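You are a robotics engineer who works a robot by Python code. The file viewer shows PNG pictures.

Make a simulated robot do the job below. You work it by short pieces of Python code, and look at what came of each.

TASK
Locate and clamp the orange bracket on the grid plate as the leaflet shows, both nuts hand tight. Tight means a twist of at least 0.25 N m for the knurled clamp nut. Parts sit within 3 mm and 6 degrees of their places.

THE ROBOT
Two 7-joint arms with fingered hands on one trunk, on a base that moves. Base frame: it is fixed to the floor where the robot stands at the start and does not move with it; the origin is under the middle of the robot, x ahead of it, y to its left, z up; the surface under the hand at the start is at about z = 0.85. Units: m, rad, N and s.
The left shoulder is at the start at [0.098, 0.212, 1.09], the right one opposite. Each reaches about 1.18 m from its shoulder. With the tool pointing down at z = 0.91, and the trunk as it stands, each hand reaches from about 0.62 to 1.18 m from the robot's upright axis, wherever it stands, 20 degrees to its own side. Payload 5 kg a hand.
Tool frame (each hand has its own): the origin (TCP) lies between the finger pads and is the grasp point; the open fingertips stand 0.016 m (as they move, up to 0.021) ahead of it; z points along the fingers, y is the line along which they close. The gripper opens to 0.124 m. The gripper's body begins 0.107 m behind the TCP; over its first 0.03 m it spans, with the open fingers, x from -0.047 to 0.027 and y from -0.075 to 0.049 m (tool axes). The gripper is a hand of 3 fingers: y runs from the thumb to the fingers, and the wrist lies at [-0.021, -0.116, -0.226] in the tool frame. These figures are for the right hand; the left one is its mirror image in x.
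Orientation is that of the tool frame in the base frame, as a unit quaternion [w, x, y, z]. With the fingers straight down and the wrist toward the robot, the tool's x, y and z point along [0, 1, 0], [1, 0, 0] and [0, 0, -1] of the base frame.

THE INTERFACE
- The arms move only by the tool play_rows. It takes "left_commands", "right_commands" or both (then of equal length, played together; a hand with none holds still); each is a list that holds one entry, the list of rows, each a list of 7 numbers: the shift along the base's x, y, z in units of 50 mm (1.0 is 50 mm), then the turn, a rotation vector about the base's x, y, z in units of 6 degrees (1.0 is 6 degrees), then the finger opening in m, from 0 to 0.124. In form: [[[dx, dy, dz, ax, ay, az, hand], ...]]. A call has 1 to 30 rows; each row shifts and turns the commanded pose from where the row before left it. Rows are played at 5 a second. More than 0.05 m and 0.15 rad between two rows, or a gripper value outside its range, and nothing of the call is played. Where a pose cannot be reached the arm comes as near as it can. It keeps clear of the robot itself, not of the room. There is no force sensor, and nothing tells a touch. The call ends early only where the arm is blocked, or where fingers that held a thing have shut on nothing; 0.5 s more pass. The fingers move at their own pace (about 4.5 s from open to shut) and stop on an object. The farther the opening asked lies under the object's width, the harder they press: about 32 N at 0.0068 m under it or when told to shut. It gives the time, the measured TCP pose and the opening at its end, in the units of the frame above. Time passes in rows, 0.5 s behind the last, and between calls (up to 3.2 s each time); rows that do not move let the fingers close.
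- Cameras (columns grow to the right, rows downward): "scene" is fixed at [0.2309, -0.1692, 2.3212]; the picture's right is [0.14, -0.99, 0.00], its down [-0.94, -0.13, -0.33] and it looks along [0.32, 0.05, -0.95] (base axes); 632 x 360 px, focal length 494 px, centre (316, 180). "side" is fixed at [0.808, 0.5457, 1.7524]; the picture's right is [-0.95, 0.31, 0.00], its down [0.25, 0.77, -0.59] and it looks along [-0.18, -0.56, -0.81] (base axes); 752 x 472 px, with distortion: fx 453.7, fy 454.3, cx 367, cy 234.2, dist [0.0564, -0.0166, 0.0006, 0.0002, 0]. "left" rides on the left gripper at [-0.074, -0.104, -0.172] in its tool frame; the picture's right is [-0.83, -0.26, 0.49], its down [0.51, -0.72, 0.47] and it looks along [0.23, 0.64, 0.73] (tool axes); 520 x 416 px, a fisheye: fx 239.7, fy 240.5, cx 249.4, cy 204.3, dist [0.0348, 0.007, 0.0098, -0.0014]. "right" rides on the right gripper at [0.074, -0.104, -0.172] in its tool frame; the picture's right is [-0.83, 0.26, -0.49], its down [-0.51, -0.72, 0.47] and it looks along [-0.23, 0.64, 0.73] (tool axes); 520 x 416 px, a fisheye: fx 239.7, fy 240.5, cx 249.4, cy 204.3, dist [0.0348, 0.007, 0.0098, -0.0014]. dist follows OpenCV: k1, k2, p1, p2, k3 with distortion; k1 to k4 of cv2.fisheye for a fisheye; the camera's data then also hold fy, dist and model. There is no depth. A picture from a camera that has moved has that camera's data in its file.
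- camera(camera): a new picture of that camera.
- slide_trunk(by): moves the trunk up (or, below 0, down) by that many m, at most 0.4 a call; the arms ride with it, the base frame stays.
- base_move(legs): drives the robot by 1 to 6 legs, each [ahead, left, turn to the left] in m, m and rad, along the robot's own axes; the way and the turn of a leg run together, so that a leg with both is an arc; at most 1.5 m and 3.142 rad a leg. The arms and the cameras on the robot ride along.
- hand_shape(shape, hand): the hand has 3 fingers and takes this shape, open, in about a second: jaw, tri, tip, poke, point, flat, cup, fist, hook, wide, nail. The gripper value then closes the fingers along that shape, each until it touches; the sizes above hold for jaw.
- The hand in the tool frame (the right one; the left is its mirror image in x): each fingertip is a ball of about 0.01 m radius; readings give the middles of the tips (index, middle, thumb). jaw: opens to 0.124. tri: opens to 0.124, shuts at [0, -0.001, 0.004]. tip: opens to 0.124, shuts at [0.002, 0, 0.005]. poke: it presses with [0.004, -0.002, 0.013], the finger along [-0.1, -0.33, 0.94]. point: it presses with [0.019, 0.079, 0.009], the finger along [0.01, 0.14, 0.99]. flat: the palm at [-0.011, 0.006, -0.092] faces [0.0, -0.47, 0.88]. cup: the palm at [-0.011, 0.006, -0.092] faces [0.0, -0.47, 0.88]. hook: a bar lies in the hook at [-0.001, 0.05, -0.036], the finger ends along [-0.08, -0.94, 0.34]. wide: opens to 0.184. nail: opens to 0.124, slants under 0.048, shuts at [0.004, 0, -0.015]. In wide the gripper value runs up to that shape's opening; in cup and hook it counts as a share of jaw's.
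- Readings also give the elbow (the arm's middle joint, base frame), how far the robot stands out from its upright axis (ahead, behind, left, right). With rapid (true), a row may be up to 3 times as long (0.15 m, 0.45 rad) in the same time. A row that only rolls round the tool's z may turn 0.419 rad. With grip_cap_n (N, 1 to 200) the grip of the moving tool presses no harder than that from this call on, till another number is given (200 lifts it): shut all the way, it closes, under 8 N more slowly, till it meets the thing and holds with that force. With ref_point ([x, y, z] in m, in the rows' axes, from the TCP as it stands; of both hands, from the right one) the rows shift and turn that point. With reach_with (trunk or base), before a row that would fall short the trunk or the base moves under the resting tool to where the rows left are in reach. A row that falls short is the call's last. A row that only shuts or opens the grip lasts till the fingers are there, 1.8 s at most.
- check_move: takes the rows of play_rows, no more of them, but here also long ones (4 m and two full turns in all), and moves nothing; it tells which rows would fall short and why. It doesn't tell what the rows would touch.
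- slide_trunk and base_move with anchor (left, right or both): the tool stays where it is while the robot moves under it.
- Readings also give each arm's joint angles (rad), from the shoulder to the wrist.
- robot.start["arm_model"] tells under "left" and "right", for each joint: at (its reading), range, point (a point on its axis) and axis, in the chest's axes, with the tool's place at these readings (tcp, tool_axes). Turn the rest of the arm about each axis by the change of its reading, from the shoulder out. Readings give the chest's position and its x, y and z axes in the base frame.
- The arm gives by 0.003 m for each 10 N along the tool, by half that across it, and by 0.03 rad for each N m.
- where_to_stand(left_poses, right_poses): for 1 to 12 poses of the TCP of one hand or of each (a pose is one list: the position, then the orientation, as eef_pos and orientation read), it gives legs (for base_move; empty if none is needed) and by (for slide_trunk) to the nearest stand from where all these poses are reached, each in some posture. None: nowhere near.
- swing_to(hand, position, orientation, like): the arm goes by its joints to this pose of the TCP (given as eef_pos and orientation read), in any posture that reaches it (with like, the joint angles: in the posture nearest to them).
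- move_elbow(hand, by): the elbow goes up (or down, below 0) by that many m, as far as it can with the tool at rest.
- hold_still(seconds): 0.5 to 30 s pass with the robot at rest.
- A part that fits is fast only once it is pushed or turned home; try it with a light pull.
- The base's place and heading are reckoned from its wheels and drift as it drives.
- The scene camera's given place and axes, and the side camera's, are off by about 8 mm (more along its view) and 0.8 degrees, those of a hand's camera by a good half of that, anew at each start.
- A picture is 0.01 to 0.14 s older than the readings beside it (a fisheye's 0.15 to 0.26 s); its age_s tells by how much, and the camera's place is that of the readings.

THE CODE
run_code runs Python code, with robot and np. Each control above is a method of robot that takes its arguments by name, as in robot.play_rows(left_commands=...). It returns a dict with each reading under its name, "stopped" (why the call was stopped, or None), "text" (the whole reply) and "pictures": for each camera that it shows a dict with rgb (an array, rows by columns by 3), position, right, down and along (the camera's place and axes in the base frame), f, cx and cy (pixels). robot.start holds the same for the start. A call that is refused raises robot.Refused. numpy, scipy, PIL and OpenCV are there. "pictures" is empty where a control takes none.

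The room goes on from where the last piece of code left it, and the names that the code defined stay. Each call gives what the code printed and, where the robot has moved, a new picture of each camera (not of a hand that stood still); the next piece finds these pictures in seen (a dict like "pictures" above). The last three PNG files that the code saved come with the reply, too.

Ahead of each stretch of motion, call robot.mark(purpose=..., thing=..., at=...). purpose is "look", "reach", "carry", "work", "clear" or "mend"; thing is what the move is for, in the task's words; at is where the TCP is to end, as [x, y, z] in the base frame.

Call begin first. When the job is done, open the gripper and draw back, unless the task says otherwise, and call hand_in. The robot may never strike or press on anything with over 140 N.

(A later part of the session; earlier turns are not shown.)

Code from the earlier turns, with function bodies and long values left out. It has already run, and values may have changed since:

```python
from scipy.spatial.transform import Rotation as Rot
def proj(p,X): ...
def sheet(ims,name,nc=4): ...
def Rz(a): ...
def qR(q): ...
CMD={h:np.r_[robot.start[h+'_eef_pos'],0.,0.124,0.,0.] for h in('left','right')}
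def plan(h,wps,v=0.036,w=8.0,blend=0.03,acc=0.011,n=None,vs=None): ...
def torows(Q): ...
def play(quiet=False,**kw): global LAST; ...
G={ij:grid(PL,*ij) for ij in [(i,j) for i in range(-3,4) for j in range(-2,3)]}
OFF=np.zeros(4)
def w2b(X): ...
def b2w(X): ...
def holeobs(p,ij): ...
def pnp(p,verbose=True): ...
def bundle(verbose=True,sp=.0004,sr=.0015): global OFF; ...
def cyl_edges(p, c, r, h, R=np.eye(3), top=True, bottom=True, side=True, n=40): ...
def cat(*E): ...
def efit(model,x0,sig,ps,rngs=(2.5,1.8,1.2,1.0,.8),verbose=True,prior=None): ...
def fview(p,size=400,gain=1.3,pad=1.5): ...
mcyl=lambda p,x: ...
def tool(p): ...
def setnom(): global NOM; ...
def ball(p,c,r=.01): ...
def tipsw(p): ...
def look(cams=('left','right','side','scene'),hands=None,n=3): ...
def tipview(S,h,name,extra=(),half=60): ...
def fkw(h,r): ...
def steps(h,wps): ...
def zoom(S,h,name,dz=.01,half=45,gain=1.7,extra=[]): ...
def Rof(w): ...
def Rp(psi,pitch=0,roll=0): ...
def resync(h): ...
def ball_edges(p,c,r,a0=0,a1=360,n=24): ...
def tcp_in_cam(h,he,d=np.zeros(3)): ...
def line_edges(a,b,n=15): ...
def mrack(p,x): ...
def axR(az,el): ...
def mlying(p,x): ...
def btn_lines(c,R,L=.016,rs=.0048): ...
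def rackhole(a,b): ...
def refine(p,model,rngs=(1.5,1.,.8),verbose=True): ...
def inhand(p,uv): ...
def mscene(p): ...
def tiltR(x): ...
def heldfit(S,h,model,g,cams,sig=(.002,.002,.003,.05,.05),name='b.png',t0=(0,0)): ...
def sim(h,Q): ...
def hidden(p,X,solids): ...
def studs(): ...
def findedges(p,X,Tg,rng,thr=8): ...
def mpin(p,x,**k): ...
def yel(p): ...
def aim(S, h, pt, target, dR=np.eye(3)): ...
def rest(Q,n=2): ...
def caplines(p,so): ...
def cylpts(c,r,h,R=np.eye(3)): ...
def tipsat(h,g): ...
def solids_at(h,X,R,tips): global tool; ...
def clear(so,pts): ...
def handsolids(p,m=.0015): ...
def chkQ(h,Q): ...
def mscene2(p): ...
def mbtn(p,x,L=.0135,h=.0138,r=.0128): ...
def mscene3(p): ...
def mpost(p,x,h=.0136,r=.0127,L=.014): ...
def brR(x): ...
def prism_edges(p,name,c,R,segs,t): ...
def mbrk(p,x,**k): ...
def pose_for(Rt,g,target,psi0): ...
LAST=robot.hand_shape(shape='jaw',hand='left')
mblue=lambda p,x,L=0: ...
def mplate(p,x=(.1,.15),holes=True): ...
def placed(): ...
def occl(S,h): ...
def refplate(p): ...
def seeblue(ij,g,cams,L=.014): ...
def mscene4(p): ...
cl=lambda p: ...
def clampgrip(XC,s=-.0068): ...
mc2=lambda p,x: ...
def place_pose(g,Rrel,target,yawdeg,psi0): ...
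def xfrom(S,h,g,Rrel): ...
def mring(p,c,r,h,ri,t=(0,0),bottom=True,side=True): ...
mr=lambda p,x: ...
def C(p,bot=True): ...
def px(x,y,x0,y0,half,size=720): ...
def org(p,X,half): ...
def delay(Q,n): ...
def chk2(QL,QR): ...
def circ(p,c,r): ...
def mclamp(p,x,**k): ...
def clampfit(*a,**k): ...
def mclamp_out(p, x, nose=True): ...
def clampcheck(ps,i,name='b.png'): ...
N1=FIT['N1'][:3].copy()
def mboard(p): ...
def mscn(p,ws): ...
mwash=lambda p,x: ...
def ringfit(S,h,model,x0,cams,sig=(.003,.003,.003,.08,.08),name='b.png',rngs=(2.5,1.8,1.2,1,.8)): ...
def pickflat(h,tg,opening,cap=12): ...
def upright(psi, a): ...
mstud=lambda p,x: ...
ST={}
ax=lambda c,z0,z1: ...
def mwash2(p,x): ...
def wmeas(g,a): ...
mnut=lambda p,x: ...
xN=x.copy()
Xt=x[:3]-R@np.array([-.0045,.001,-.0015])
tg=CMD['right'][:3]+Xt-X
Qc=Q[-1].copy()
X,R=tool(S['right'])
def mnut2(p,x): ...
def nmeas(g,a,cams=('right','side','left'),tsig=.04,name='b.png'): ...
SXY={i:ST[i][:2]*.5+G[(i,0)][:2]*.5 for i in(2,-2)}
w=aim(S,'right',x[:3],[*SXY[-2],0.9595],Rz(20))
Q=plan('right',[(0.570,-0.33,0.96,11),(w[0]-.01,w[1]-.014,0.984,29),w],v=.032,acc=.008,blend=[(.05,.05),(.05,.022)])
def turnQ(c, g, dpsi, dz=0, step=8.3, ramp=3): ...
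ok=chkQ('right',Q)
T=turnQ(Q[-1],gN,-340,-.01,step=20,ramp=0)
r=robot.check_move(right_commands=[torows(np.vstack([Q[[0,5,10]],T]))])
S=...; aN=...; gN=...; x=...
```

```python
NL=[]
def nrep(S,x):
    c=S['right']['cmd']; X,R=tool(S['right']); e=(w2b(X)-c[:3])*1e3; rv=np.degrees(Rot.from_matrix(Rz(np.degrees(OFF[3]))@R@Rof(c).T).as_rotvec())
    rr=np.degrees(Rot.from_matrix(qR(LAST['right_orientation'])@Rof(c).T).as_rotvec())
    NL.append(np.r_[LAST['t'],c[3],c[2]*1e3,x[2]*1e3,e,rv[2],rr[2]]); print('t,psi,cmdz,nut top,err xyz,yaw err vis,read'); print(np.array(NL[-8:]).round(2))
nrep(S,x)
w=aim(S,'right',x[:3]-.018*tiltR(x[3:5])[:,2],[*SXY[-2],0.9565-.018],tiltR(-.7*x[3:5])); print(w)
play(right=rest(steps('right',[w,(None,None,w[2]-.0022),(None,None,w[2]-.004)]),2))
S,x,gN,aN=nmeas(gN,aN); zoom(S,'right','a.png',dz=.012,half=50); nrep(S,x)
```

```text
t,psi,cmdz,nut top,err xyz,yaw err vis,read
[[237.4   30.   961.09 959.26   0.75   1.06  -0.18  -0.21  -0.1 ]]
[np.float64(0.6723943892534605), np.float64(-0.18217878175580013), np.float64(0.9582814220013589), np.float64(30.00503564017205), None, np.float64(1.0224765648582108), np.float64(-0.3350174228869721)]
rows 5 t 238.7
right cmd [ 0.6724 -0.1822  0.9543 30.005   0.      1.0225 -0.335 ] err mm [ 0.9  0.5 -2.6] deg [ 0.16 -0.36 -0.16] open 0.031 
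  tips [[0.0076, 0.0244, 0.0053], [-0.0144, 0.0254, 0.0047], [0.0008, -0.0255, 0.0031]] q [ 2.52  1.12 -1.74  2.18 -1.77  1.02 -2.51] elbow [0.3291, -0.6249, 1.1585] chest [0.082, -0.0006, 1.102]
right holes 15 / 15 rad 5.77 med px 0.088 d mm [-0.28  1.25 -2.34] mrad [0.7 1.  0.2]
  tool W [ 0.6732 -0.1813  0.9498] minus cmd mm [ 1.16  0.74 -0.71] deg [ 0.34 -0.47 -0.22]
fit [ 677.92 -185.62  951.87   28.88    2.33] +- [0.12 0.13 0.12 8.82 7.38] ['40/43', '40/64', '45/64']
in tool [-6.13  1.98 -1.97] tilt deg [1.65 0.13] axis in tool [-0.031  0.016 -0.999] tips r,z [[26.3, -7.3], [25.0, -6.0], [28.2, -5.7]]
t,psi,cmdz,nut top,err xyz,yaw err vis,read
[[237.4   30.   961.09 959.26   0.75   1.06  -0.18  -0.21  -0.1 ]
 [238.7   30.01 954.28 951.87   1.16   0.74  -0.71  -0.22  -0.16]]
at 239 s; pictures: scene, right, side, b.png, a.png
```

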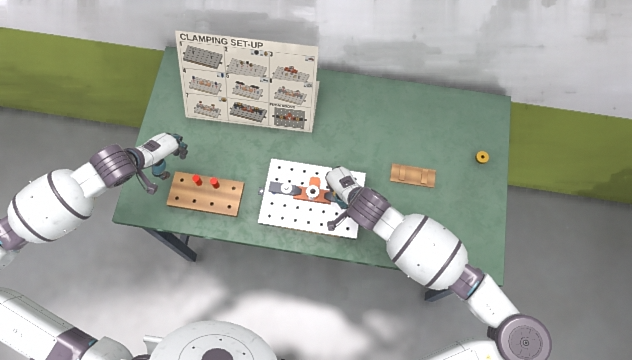

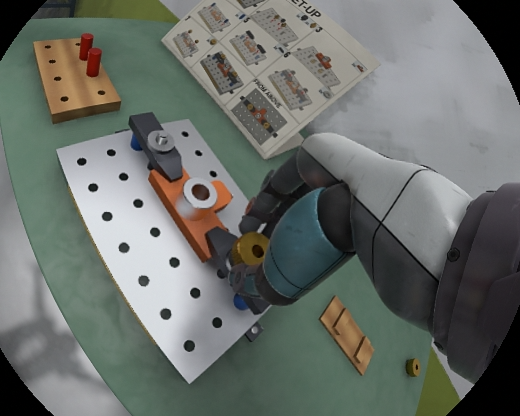

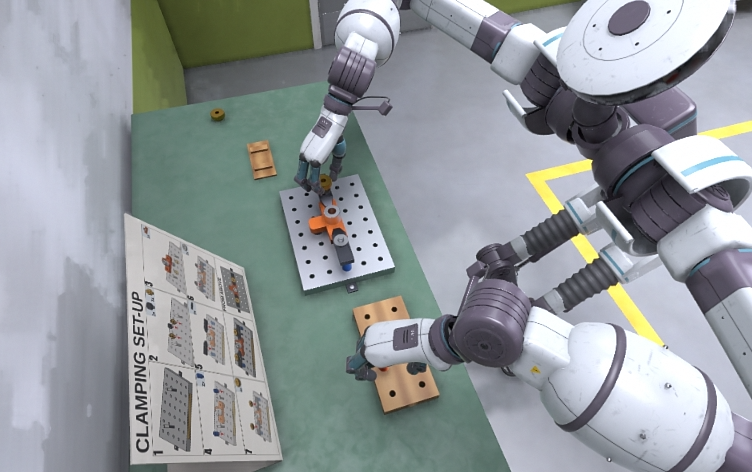

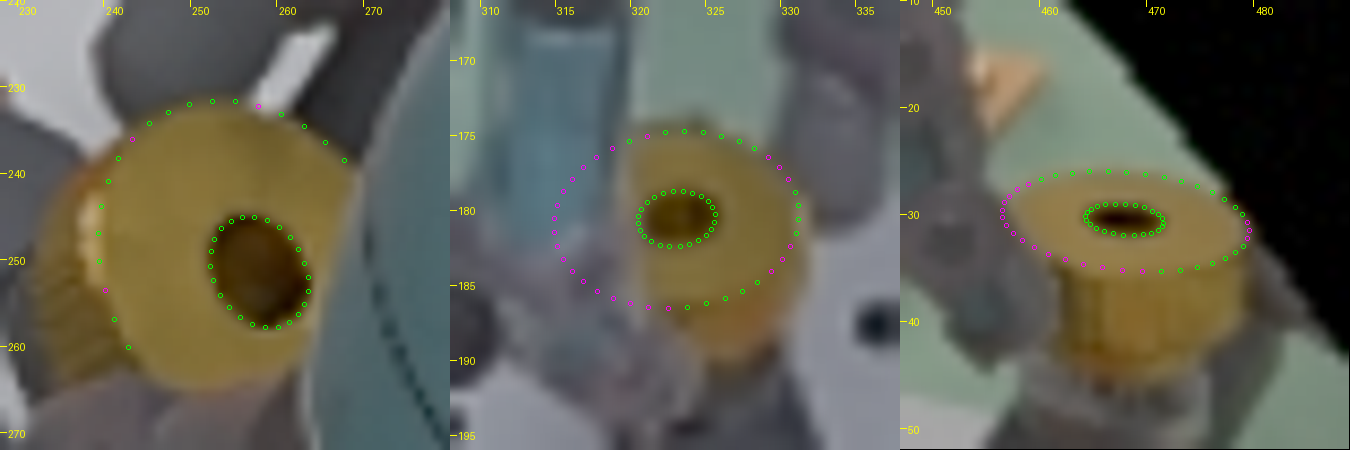

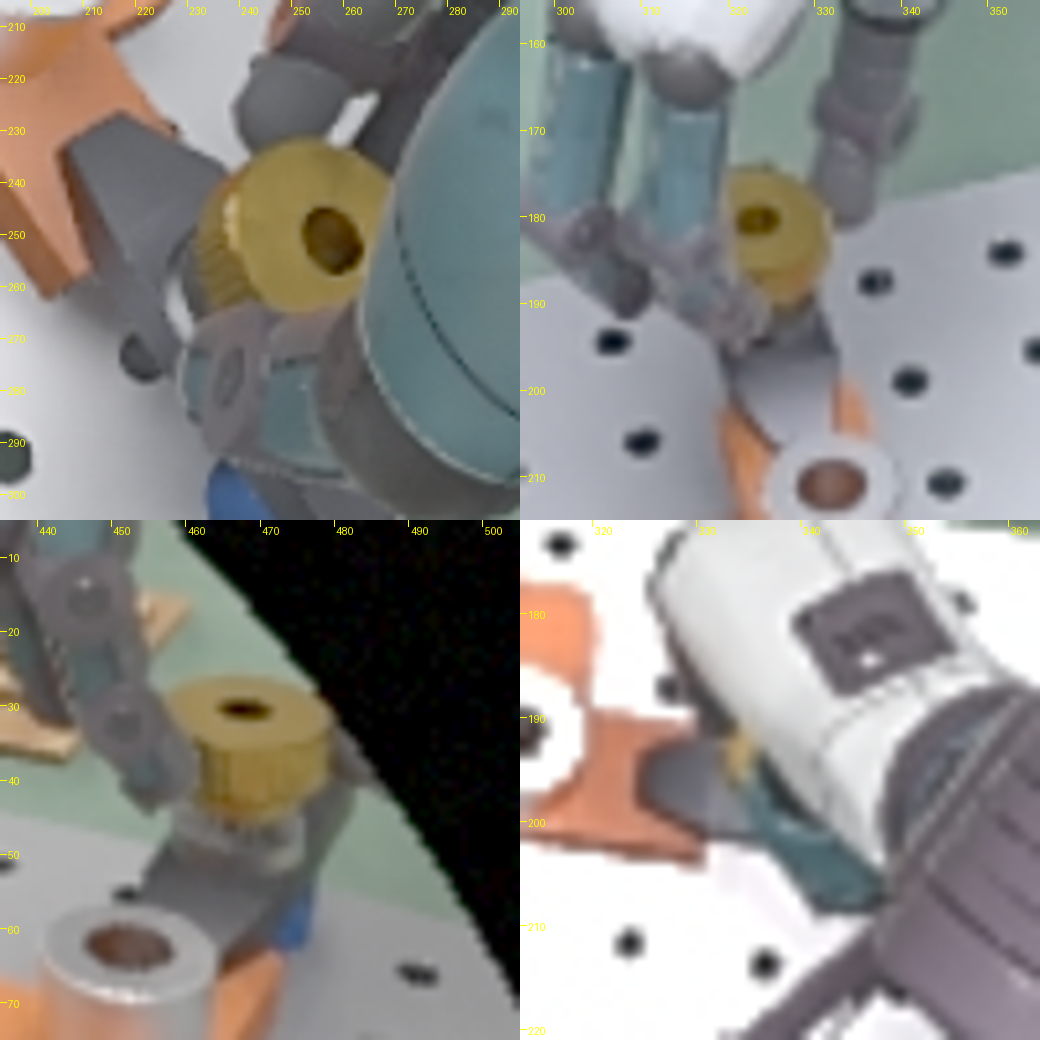

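```python
c=CMD['right']
play(right=rest(steps('right',[(None,c[1]+.0002,c[2]-.0012,None,None,None,0),(None,None,c[2]-.0024)]),1))
S,x,gN,aN=nmeas(gN,aN); zoom(S,'right','a.png',dz=.012,half=50); nrep(S,x)
```

```text
rows 3 t 239.4
right cmd [ 0.6724 -0.182   0.9519 30.005   0.      1.0225  0.    ] err mm [ 0.7  0.7 -0.6] deg [-0.13 -0.52 -0.27] open 0.0309 
  tips [[0.0076, 0.0244, 0.0053], [-0.0144, 0.0254, 0.0047], [-0.0002, -0.0266, 0.0029]] q [ 2.52  1.12 -1.74  2.18 -1.78  1.02 -2.5 ] elbow [0.3291, -0.6249, 1.1585] chest [0.0816, -0.0005, 1.1021]
right holes 15 / 15 rad 5.8 med px 0.075 d mm [-0.23  0.74 -1.26] mrad [2. 1. 1.]
  tool W [ 0.673  -0.1809  0.9497] minus cmd mm [1.   0.91 1.53] deg [ 0.05 -0.7  -0.28]
fit [ 677.94 -185.57  951.89   26.41    6.88] +- [0.12 0.09 0.12 9.3  7.39] ['39/43', '41/64', '49/64']
in tool [-6.5   1.99 -2.14] tilt deg [1.51 0.39] axis in tool [-0.032  0.022 -0.999] tips r,z [[26.5, -7.4], [24.9, -6.1], [29.1, -5.9]]
t,psi,cmdz,nut top,err xyz,yaw err vis,read
[[237.4   30.   961.09 959.26   0.75   1.06  -0.18  -0.21  -0.1 ]
 [238.7   30.01 954.28 951.87   1.16   0.74  -0.71  -0.22  -0.16]
 [239.4   30.01 951.88 951.89   1.     0.91   1.53  -0.28  -0.27]]
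at 239 s; pictures: scene, side, b.png, a.png
```

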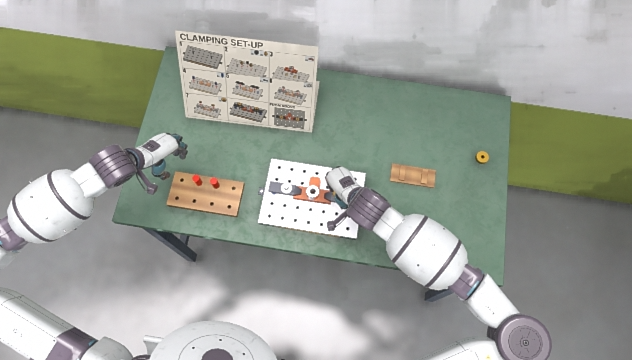

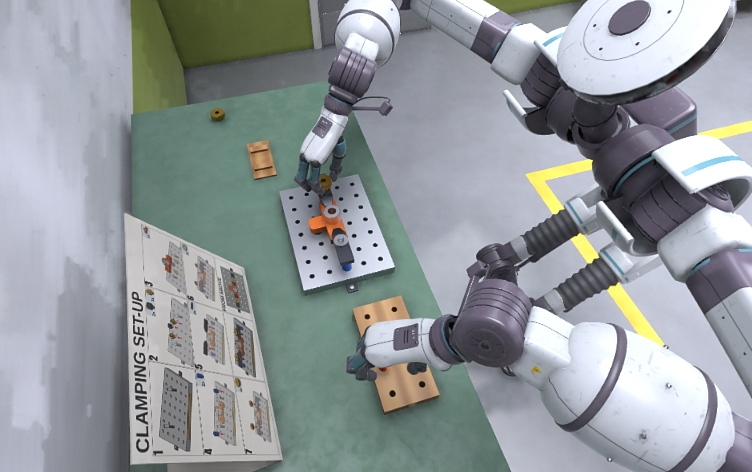

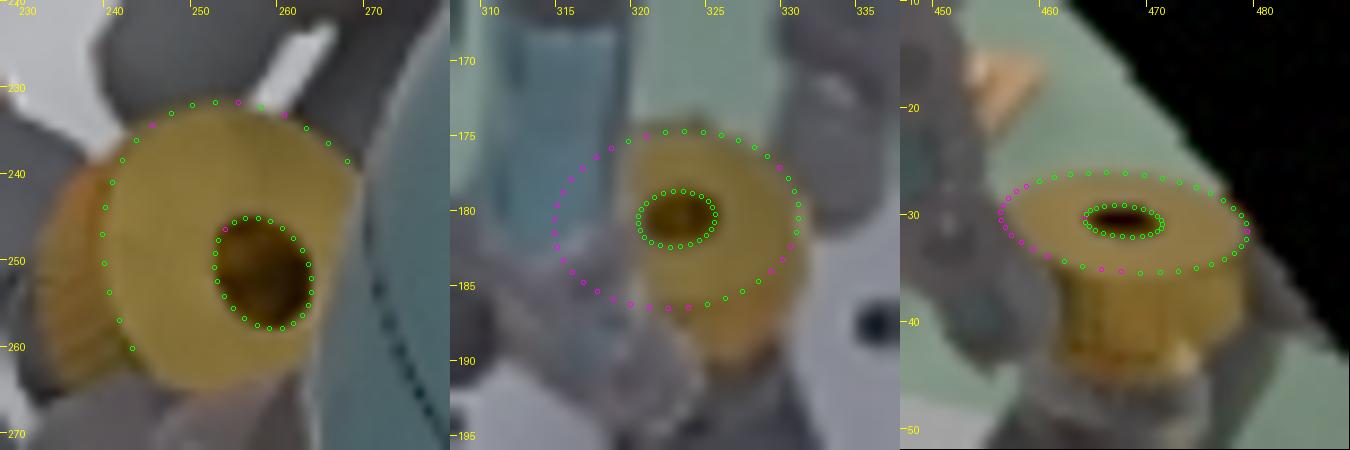

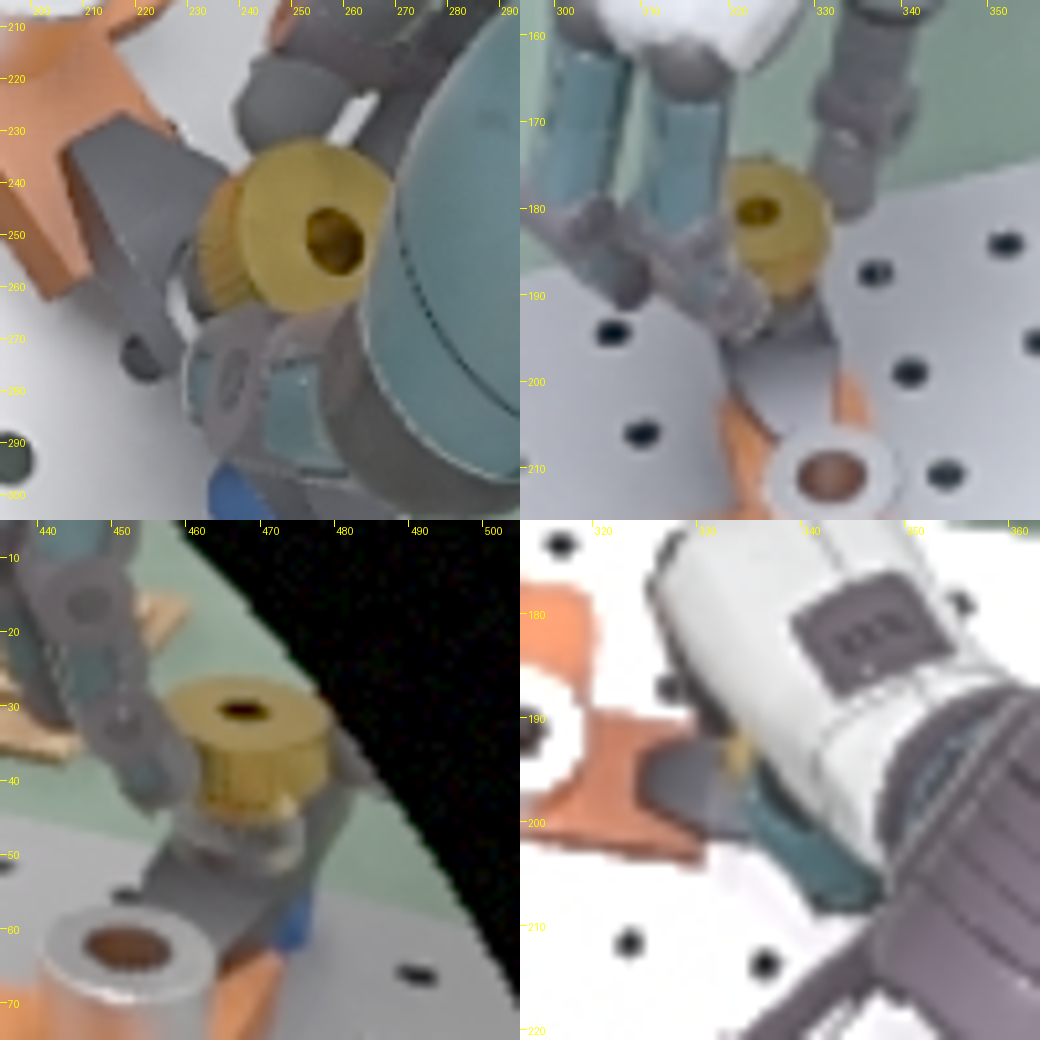

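```python
robot.mark(purpose='work',thing='knurled nut',at=[0.678,-0.185,0.947])
gT=np.array([-.0061,.0021,.004])
Q=turnQ(CMD['right'].copy(),gT,-130,-.0005); print(len(Q))
play(right=rest(Q,1))
S,x,gN,aN=nmeas(gN,np.array([-.005,.025,-1]),tsig=.015); zoom(S,'right','a.png',dz=.012,half=50); nrep(S,x)
```

```text
20
rows 20 t 243.5
right cmd [  0.6837  -0.1851   0.9514 -99.995    0.       1.0225   0.    ] err mm [-0.3 -0.7  1.6] deg [-0.43  0.52 -0.11] open 0.0313 
  tips [[0.0093, 0.0248, 0.0042], [-0.0163, 0.026, 0.004], [0.0008, -0.0255, 0.0028]] q [ 2.7   0.56 -2.03  1.85 -1.37  1.96 -0.26] elbow [0.4746, -0.4368, 1.2787] chest [0.0816, -0.0006, 1.1022]
right holes 9 / 9 rad 5.78 med px 0.052 d mm [-1.96  2.91 -1.63] mrad [ 18.7 -17.  -19.4]
  tool W [ 0.685  -0.1843  0.9486] minus cmd mm [1.61 0.66 0.94] deg [-0.66  0.23  1.69]
fit [ 677.94 -185.22  951.25   -0.6    35.08] +- [ 0.11  0.15  0.16  7.23 11.98] ['35/42', '10/64', '42/64']
in tool [-6.82  2.04 -2.6 ] tilt deg [-0.03  2.01] axis in tool [ 0.032  0.024 -0.999] tips r,z [[28.1, -5.7], [25.8, -6.3], [28.5, -5.8]]
t,psi,cmdz,nut top,err xyz,yaw err vis,read
[[237.4   30.   961.09 959.26   0.75   1.06  -0.18  -0.21  -0.1 ]
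 [238.7   30.01 954.28 951.87   1.16   0.74  -0.71  -0.22  -0.16]
 [239.4   30.01 951.88 951.89   1.     0.91   1.53  -0.28  -0.27]
 [243.5  -99.99 951.38 951.25   1.61   0.66   0.94   1.69  -0.11]]
at 244 s; pictures: scene, right, side, b.png, a.png
```

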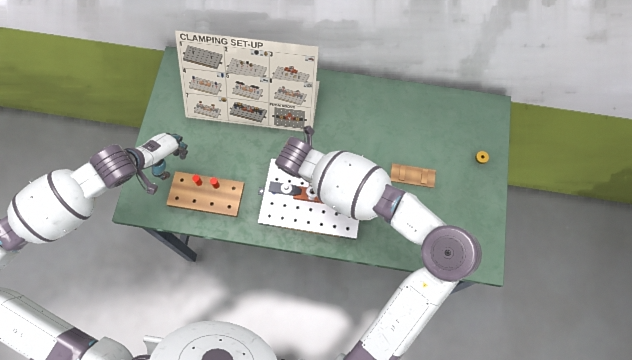

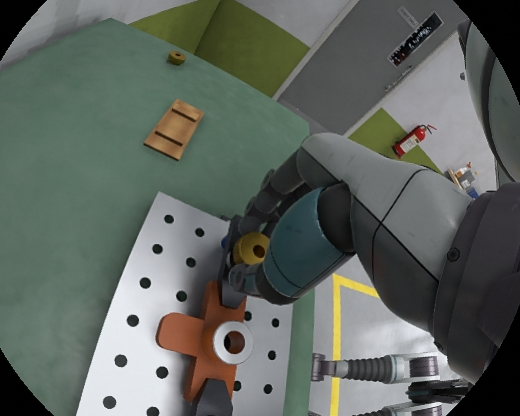

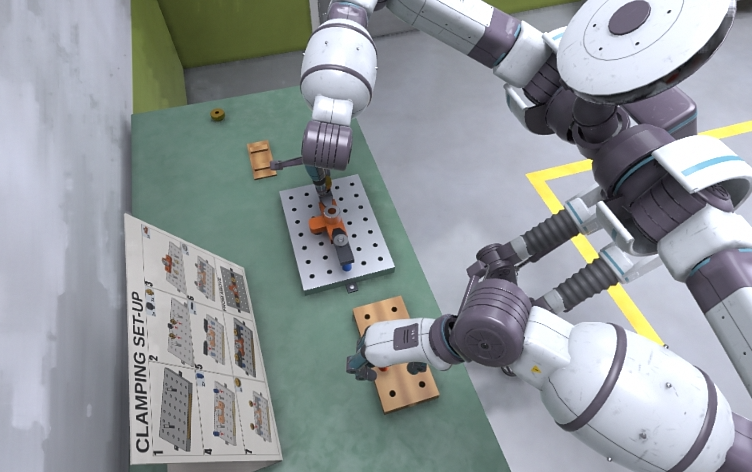

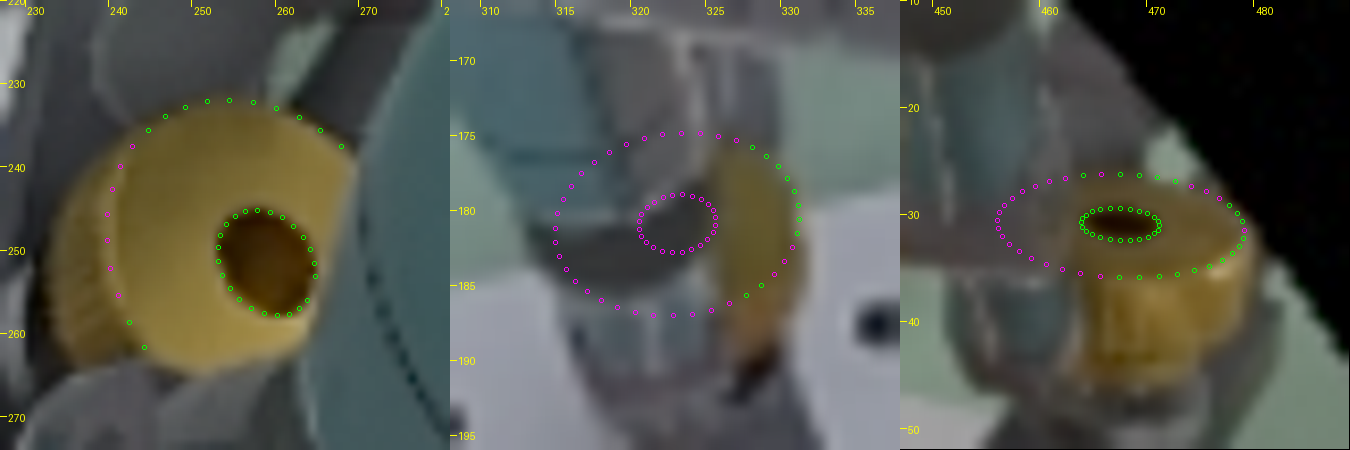

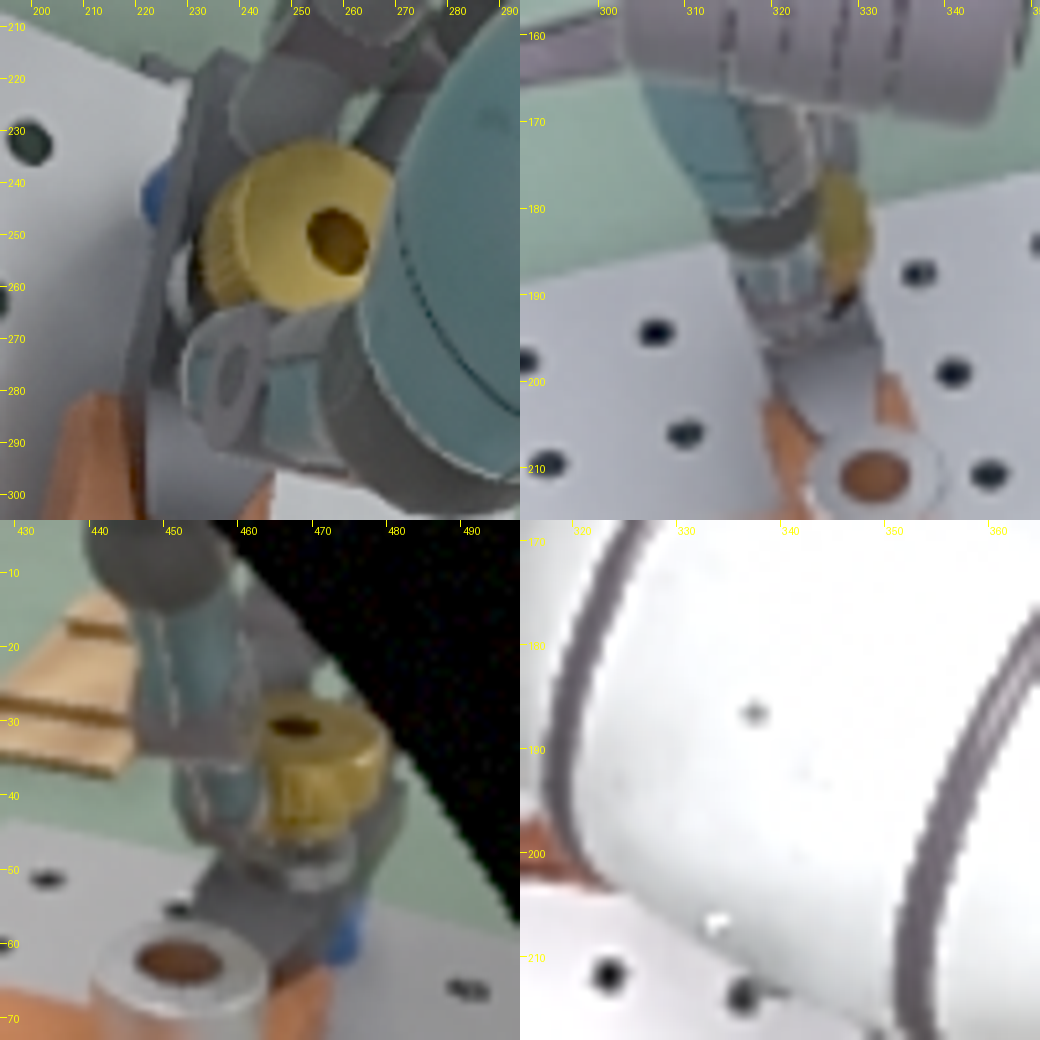

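```python
c=CMD['right'].copy(); c[0]-=.0003
try:
    Q=turnQ(c,gT,-185,-.0007,step=14); Q[0]=CMD['right']; play(right=rest(Q,2))
except robot.Refused as e:
    print('refused',e); Q=turnQ(c,gT,-185,-.0007); Q[0]=CMD['right']; play(right=rest(Q,2))
S,x,gN,aN=nmeas(gN,np.array([-.005,.02,-1]),tsig=.015); zoom(S,'right','a.png',dz=.012,half=50); nrep(S,x); print(LAST["right joints allow a turn about the tool's z of"])
```

```text
rows 19 t 247.4
right cmd [   0.6706   -0.1867    0.9507 -284.995     0.        1.0225    0.    ] err mm [ 0.   1.1 -0.8] deg [-0.02 -0.33  0.05] open 0.0302 
  tips [[0.0083, 0.0223, 0.0039], [-0.0163, 0.026, 0.004], [-0.0002, -0.025, 0.0044]] q [ 2.66  1.06 -1.96  1.95 -1.01  0.93  2.54] elbow [0.3407, -0.6113, 1.1941] chest [0.0819, -0.0003, 1.1017]
right holes 15 / 15 rad 5.72 med px 0.058 d mm [-2.12  0.34 -2.58] mrad [1.6 1.1 1.1]
  tool W [ 0.6703 -0.1855  0.9479] minus cmd mm [0.06 1.03 0.96] deg [ 0.28 -0.31  0.01]
fit [ 677.2  -186.    951.18   -2.93    9.18] +- [ 0.16  0.15  0.2   9.24 10.53] ['36/40', '0/64', '8/64']
in tool [-6.83  1.37 -3.23] tilt deg [-0.17  0.53] axis in tool [-0.012  0.029 -1.   ] tips r,z [[25.9, -6.7], [26.6, -6.4], [26.9, -8.5]]
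t,psi,cmdz,nut top,err xyz,yaw err vis,read
[[ 237.4    30.    961.09  959.26    0.75    1.06   -0.18   -0.21   -0.1 ]
 [ 238.7    30.01  954.28  951.87    1.16    0.74   -0.71   -0.22   -0.16]
 [ 239.4    30.01  951.88  951.89    1.      0.91    1.53   -0.28   -0.27]
 [ 243.5   -99.99  951.38  951.25    1.61    0.66    0.94    1.69   -0.11]
 [ 247.4  -284.99  950.68  951.18    0.06    1.03    0.96    0.01    0.05]]
[0.349, -5.76]
at 247 s; pictures: scene, right, side, b.png, a.png
```

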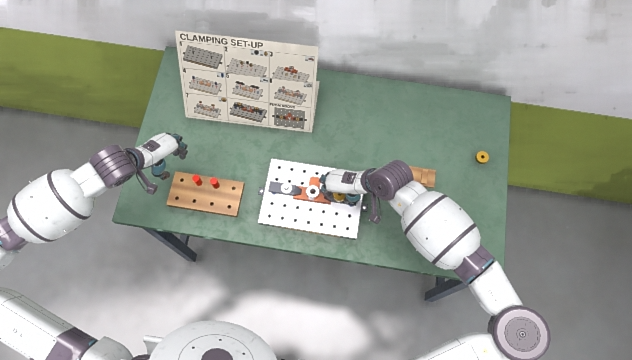

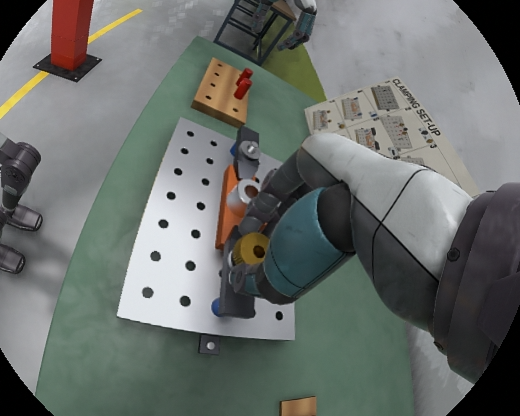

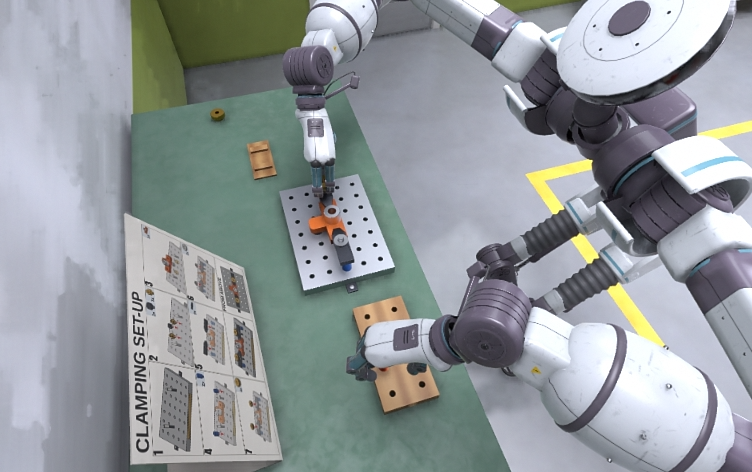

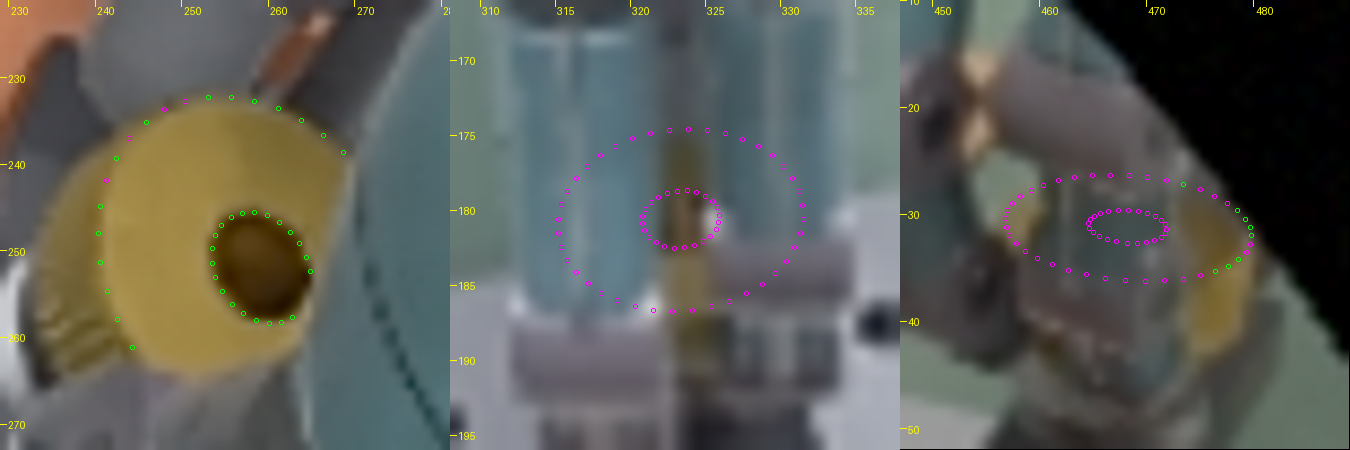

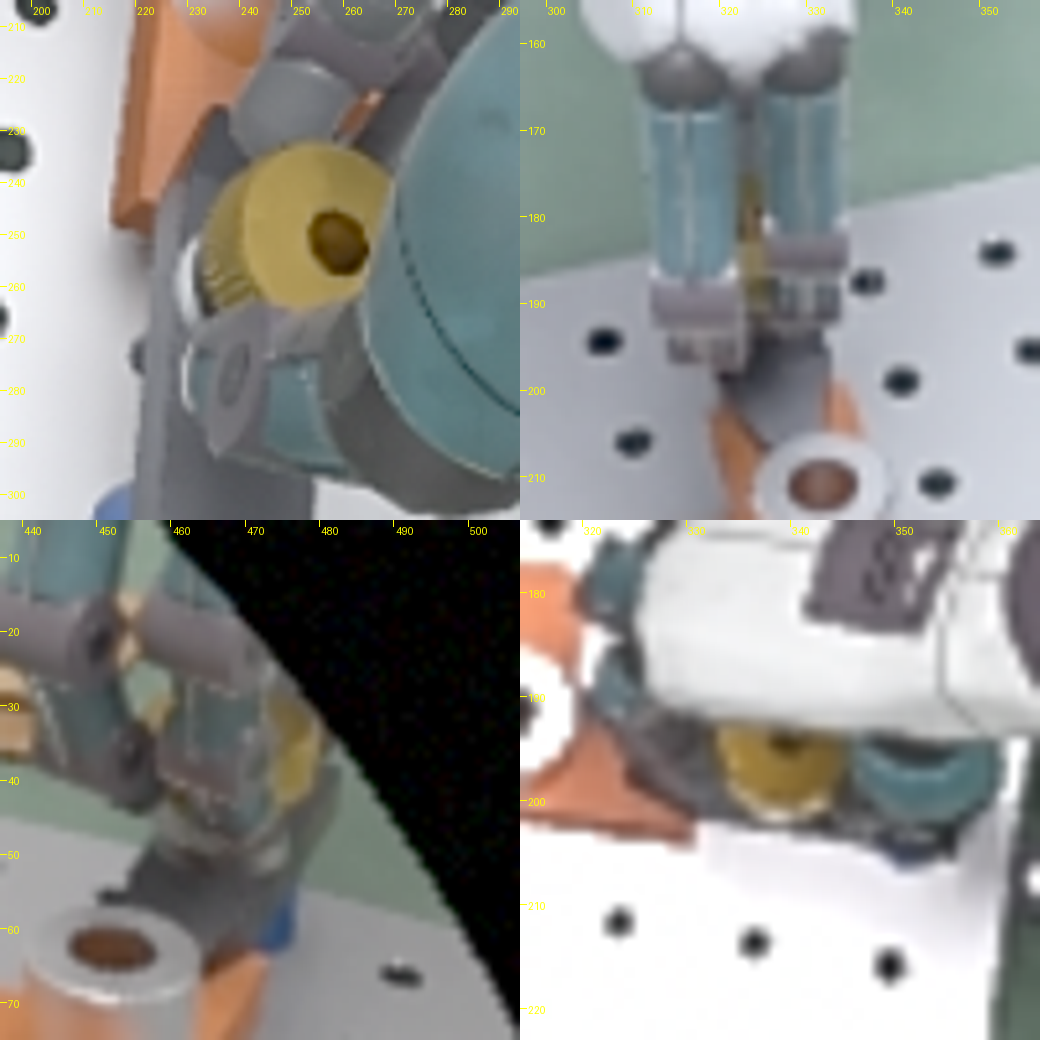

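```python
def nutz(S,i,z0,cams=('right','side','left'),name='b.png'):
    ps=[S[c] for c in cams]; x=efit(mnut2,[*SXY[i],z0,0,0],(.0002,.0002,.003,.004,.004),ps,rngs=(2.5,1.8,1.2,1,.8)); X,R=tool(S['right'])
    print('in tool',(R.T@(x[:3]-X)*1e3).round(2))
    if name: sheet([fview(p,450,1.4,1.7) for p in ps],name)
    return x
def nlook(i,z0,zm=True):
    S=look(hands=['right']); occl(S,'right'); x=nutz(S,i,z0); nrep(S,x)
    if zm: zoom(S,'right','a.png',dz=.012,half=50)
    return S,x
gT=np.array([-.0055,.002,.004])
def nutcmd(i,top,psi,grip,pitch=.5):
    c=np.array([0,0,0,psi,grip,pitch,0.]); c[:3]=w2b(np.array([*SXY[i],top-.0062]))-[.0007,.0009,0]-Rof(c)@gT; return c
def windback(i,top,psi1=30,step=22):
    c0=CMD['right'].copy(); c1=c0.copy(); c1[4]=.046
    Q=turnQ(nutcmd(i,top,c0[3],.056),gT,psi1-c0[3],0,step=step); n=len(Q)
    f=np.clip(1-np.arange(n)/4,0,1)[:,None]; Q+=f*(c1-Q[0]); Q[-3:,4]=[.053,.05,.047]
    return np.vstack([c0,Q])
print(nutz(S,-2,.9503,name=None))
play(right=rest(windback(-2,.9503),2))
S,x=nlook(-2,.9503)
```

```text
fit [ 677.87 -185.35  950.05   -0.61    1.22] +- [0.16 0.15 0.26 3.82 3.87] ['37/40', '0/64', '3/64']
in tool [-7.3   2.15 -2.08]
[ 0.6779 -0.1853  0.9501 -0.0006  0.0012]
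Traceback (most recent call last):
  File "code121", line 19, in <module>
    play(right=rest(windback(-2,.9503),2))
    ~~~~^^^^^^^^^^^^^^^^^^^^^^^^^^^^^^^^^^
  File "code8", line 40, in play
    r=robot.play_rows(**{h+'_commands':[torows(q[a:a+31])] for h,q in Qs.items()},**kw); LAST=r
Refused: row 5 steps farther than a row can; nothing moved
at 247 s; pictures: scene, side
```

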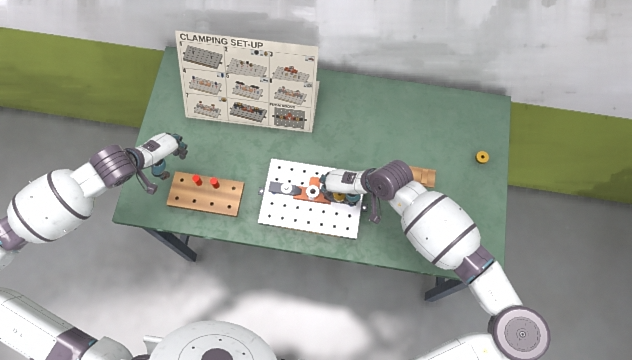

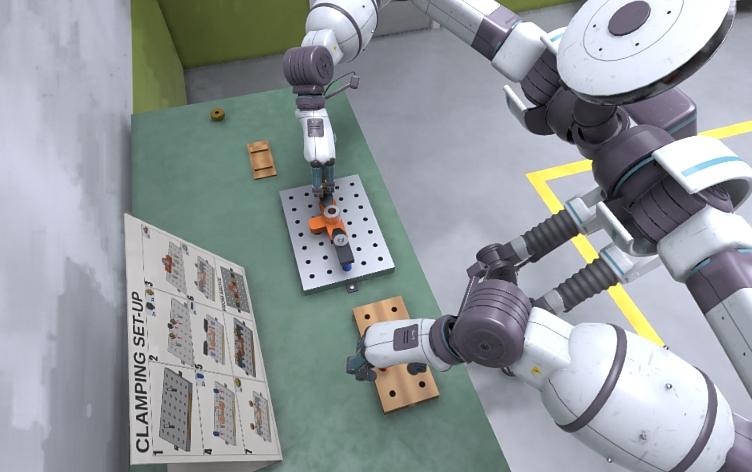

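```python
for st in(18,16,14):
    try:
        play(right=rest(windback(-2,.9501,step=st),2)); print('step',st); WST=st; break
    except robot.Refused as e: print(st,e)
S,x=nlook(-2,.9503)
```

```text
rows 24 t 253.6
right cmd [ 0.6729 -0.1824  0.9516 30.      0.047   0.5     0.    ] err mm [ 0.9 -0.6  0.5] deg [-0.04 -0.35 -0.36] open 0.0474 
  tips [[0.0086, 0.0326, 0.0049], [-0.0155, 0.0333, 0.0053], [-0.0004, -0.0343, 0.0034]] q [ 2.59  1.1  -1.83  2.17 -1.75  1.   -2.5 ] elbow [0.3278, -0.625, 1.1731] chest [0.0818, -0.0006, 1.1019]
step 18
right holes 15 / 15 rad 5.77 med px 0.077 d mm [-1.42  1.87 -0.38] mrad [ 0.4  3.2 -0.6]
  tool W [ 0.6734 -0.1811  0.9496] minus cmd mm [0.79 1.07 1.76] deg [-0.04 -0.51 -0.39]
fit [ 678.   -185.41  950.29    2.23    1.73] +- [0.11 0.1  0.11 3.65 3.75] ['37/43', '43/64', '58/64']
in tool [-6.    1.94 -0.59]
t,psi,cmdz,nut top,err xyz,yaw err vis,read
[[ 237.4    30.    961.09  959.26    0.75    1.06   -0.18   -0.21   -0.1 ]
 [ 238.7    30.01  954.28  951.87    1.16    0.74   -0.71   -0.22   -0.16]
 [ 239.4    30.01  951.88  951.89    1.      0.91    1.53   -0.28   -0.27]
 [ 243.5   -99.99  951.38  951.25    1.61    0.66    0.94    1.69   -0.11]
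 [ 247.4  -284.99  950.68  951.18    0.06    1.03    0.96    0.01    0.05]
 [ 253.6    30.    951.63  950.29    0.79    1.07    1.76   -0.39   -0.36]]
at 254 s; pictures: scene, right, side, b.png, a.png
```

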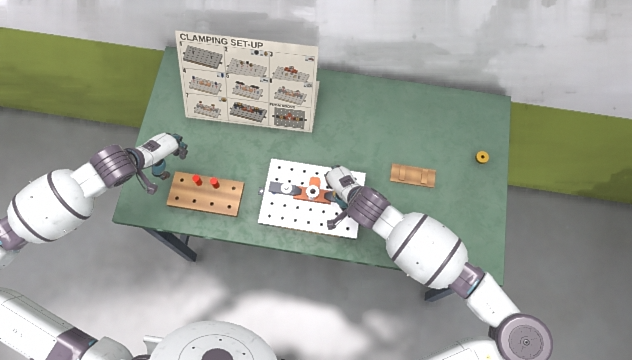

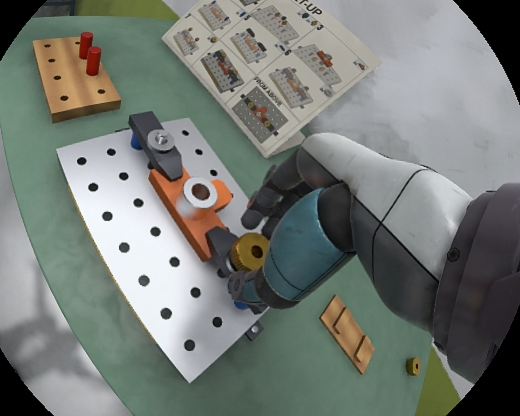

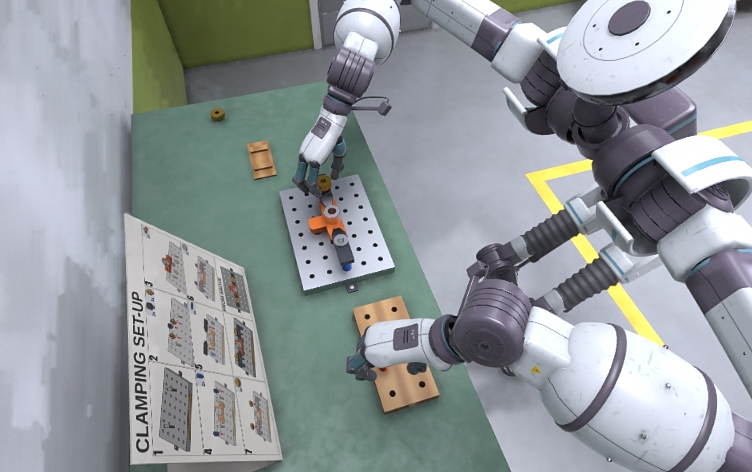

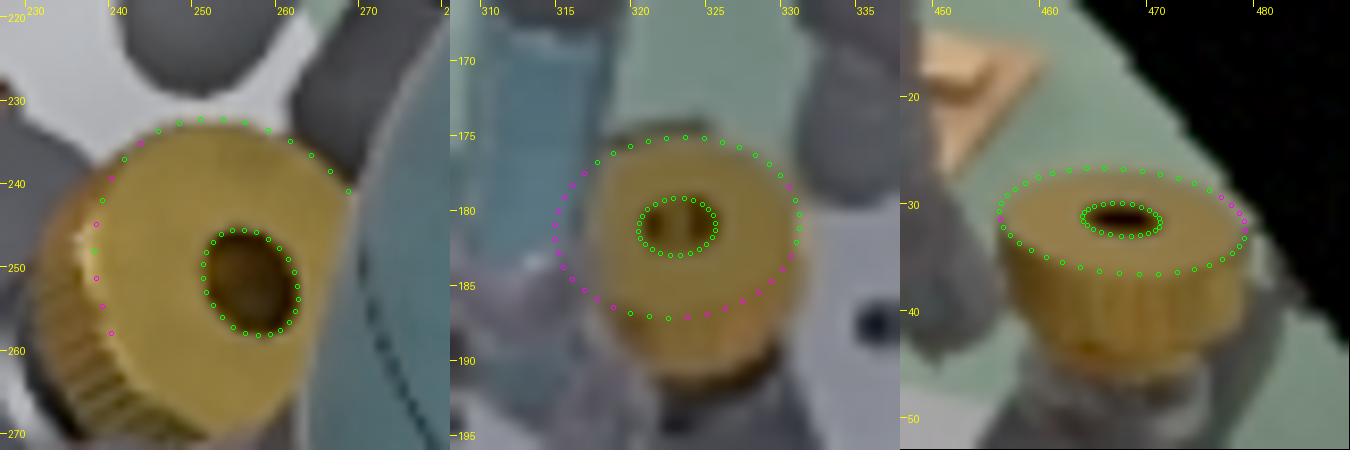

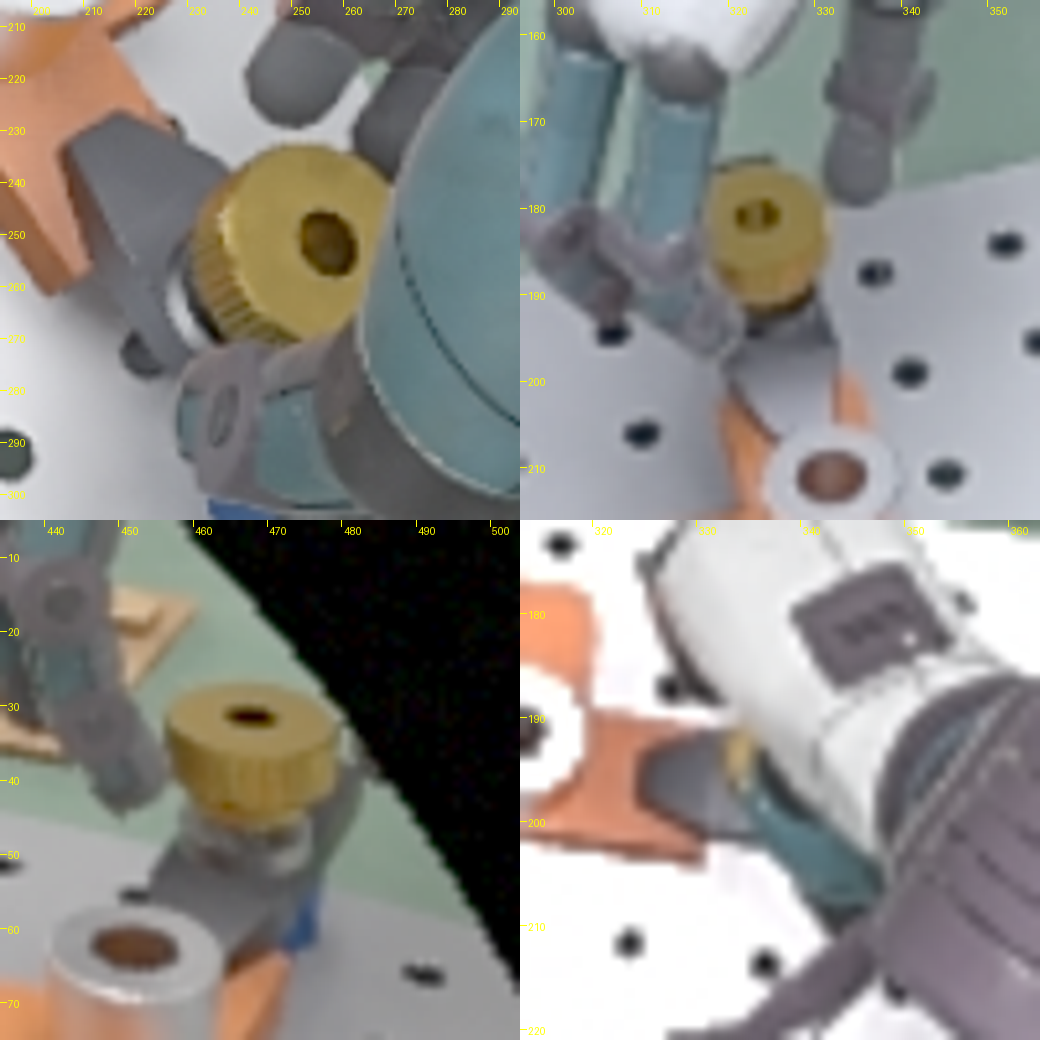

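```python
PIT=.00175
_nc=nutcmd
def nutcmd(i,top,psi,grip,pitch=.5): return _nc(i,top-.0008,psi,grip,pitch)
def stroke(i,top,psi1=-292,step=15):
    c0=CMD['right'].copy(); c1=c0.copy(); c1[4]=0; d=psi1-c0[3]
    Q=turnQ(c1,gT,d,PIT*d/360,step=step); return np.vstack([c0,Q]),top+PIT*d/360
top=x[2]; SXY[-2]=np.array([.67788,-.1853])
for k in range(2):
    Q,top=stroke(-2,top); r=play(right=Q,grip_cap_n=14)
    if r['stopped']: break
    r=play(right=rest(windback(-2,top,32,WST),1),quiet=True)
    if r['stopped']: break
    S,x=nlook(-2,top); print('expected',top)
    if abs(x[2]-top)>.0005: break
    top=x[2]
```

```text
rows 26 t 260.3
right cmd [   0.6716   -0.186     0.9501 -292.        0.        0.5       0.    ] err mm [-0.4  0.7  0.2] deg [ 0.01 -0.37 -0.01] open 0.0321 
  tips [[0.0087, 0.0234, 0.0032], [-0.0162, 0.0273, 0.0041], [-0.0005, -0.0251, 0.0025]] q [ 2.69  1.07 -1.99  1.99 -1.1   0.88  2.72] elbow [0.3336, -0.616, 1.2013] chest [0.0817, -0.0005, 1.1016]
right holes 14 / 14 rad 5.78 med px 0.061 d mm [-0.7   1.57 -1.61] mrad [ 1.2  1.4 -0.9]
  tool W [ 0.6726 -0.1823  0.9459] minus cmd mm [0.02 0.29 0.14] deg [-0.09 -0.48 -0.27]
fit [ 678.07 -185.6   948.55    4.63    0.84] +- [0.1  0.09 0.11 3.89 3.71] ['40/43', '39/64', '53/64']
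in tool [-5.7   3.   -2.63]
t,psi,cmdz,nut top,err xyz,yaw err vis,read
[[ 237.4    30.    961.09  959.26    0.75    1.06   -0.18   -0.21   -0.1 ]
 [ 238.7    30.01  954.28  951.87    1.16    0.74   -0.71   -0.22   -0.16]
 [ 239.4    30.01  951.88  951.89    1.      0.91    1.53   -0.28   -0.27]
 [ 243.5   -99.99  951.38  951.25    1.61    0.66    0.94    1.69   -0.11]
 [ 247.4  -284.99  950.68  951.18    0.06    1.03    0.96    0.01    0.05]
 [ 253.6    30.    951.63  950.29    0.79    1.07    1.76   -0.39   -0.36]
 [ 266.2    32.    949.46  948.55    0.02    0.29    0.14   -0.27   -0.31]]
expected 0.9487277109903014
rows 26 t 272.9
right cmd [   0.6717   -0.1862    0.9479 -292.        0.        0.5       0.    ] err mm [ 0.6  1.1 -1.2] deg [ 0.28 -0.19 -0.15] open 0.032 
  tips [[0.0088, 0.0238, 0.005], [-0.0163, 0.0277, 0.0044], [0.0008, -0.0252, 0.0023]] q [ 2.67  1.07 -1.98  1.99 -1.11  0.88  2.72] elbow [0.3341, -0.6179, 1.1972] chest [0.0814, -0.0002, 1.1032]
right holes 14 / 14 rad 5.77 med px 0.071 d mm [-0.19  0.12 -2.95] mrad [ 2.6  2.4 -0.2]
  tool W [ 0.6726 -0.183   0.9435] minus cmd mm [ 0.03 -0.34 -0.47] deg [-0.24 -0.42 -0.41]
fit [ 678.05 -185.45  947.15    5.38    3.68] +- [0.09 0.09 0.1  3.89 3.73] ['35/43', '42/64', '61/64']
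in tool [-5.02  3.4  -3.58]
t,psi,cmdz,nut top,err xyz,yaw err vis,read
[[ 237.4    30.    961.09  959.26    0.75    1.06   -0.18   -0.21   -0.1 ]
 [ 238.7    30.01  954.28  951.87    1.16    0.74   -0.71   -0.22   -0.16]
 [ 239.4    30.01  951.88  951.89    1.      0.91    1.53   -0.28   -0.27]
 [ 243.5   -99.99  951.38  951.25    1.61    0.66    0.94    1.69   -0.11]
 [ 247.4  -284.99  950.68  951.18    0.06    1.03    0.96    0.01    0.05]
 [ 253.6    30.    951.63  950.29    0.79    1.07    1.76   -0.39   -0.36]
 [ 266.2    32.    949.46  948.55    0.02    0.29    0.14   -0.27   -0.31]
 [ 278.7    32.    947.71  947.15    0.03   -0.34   -0.47   -0.41   -0.41]]
expected 0.9469792434186033
at 279 s; pictures: scene, right, side, b.png, a.png
```

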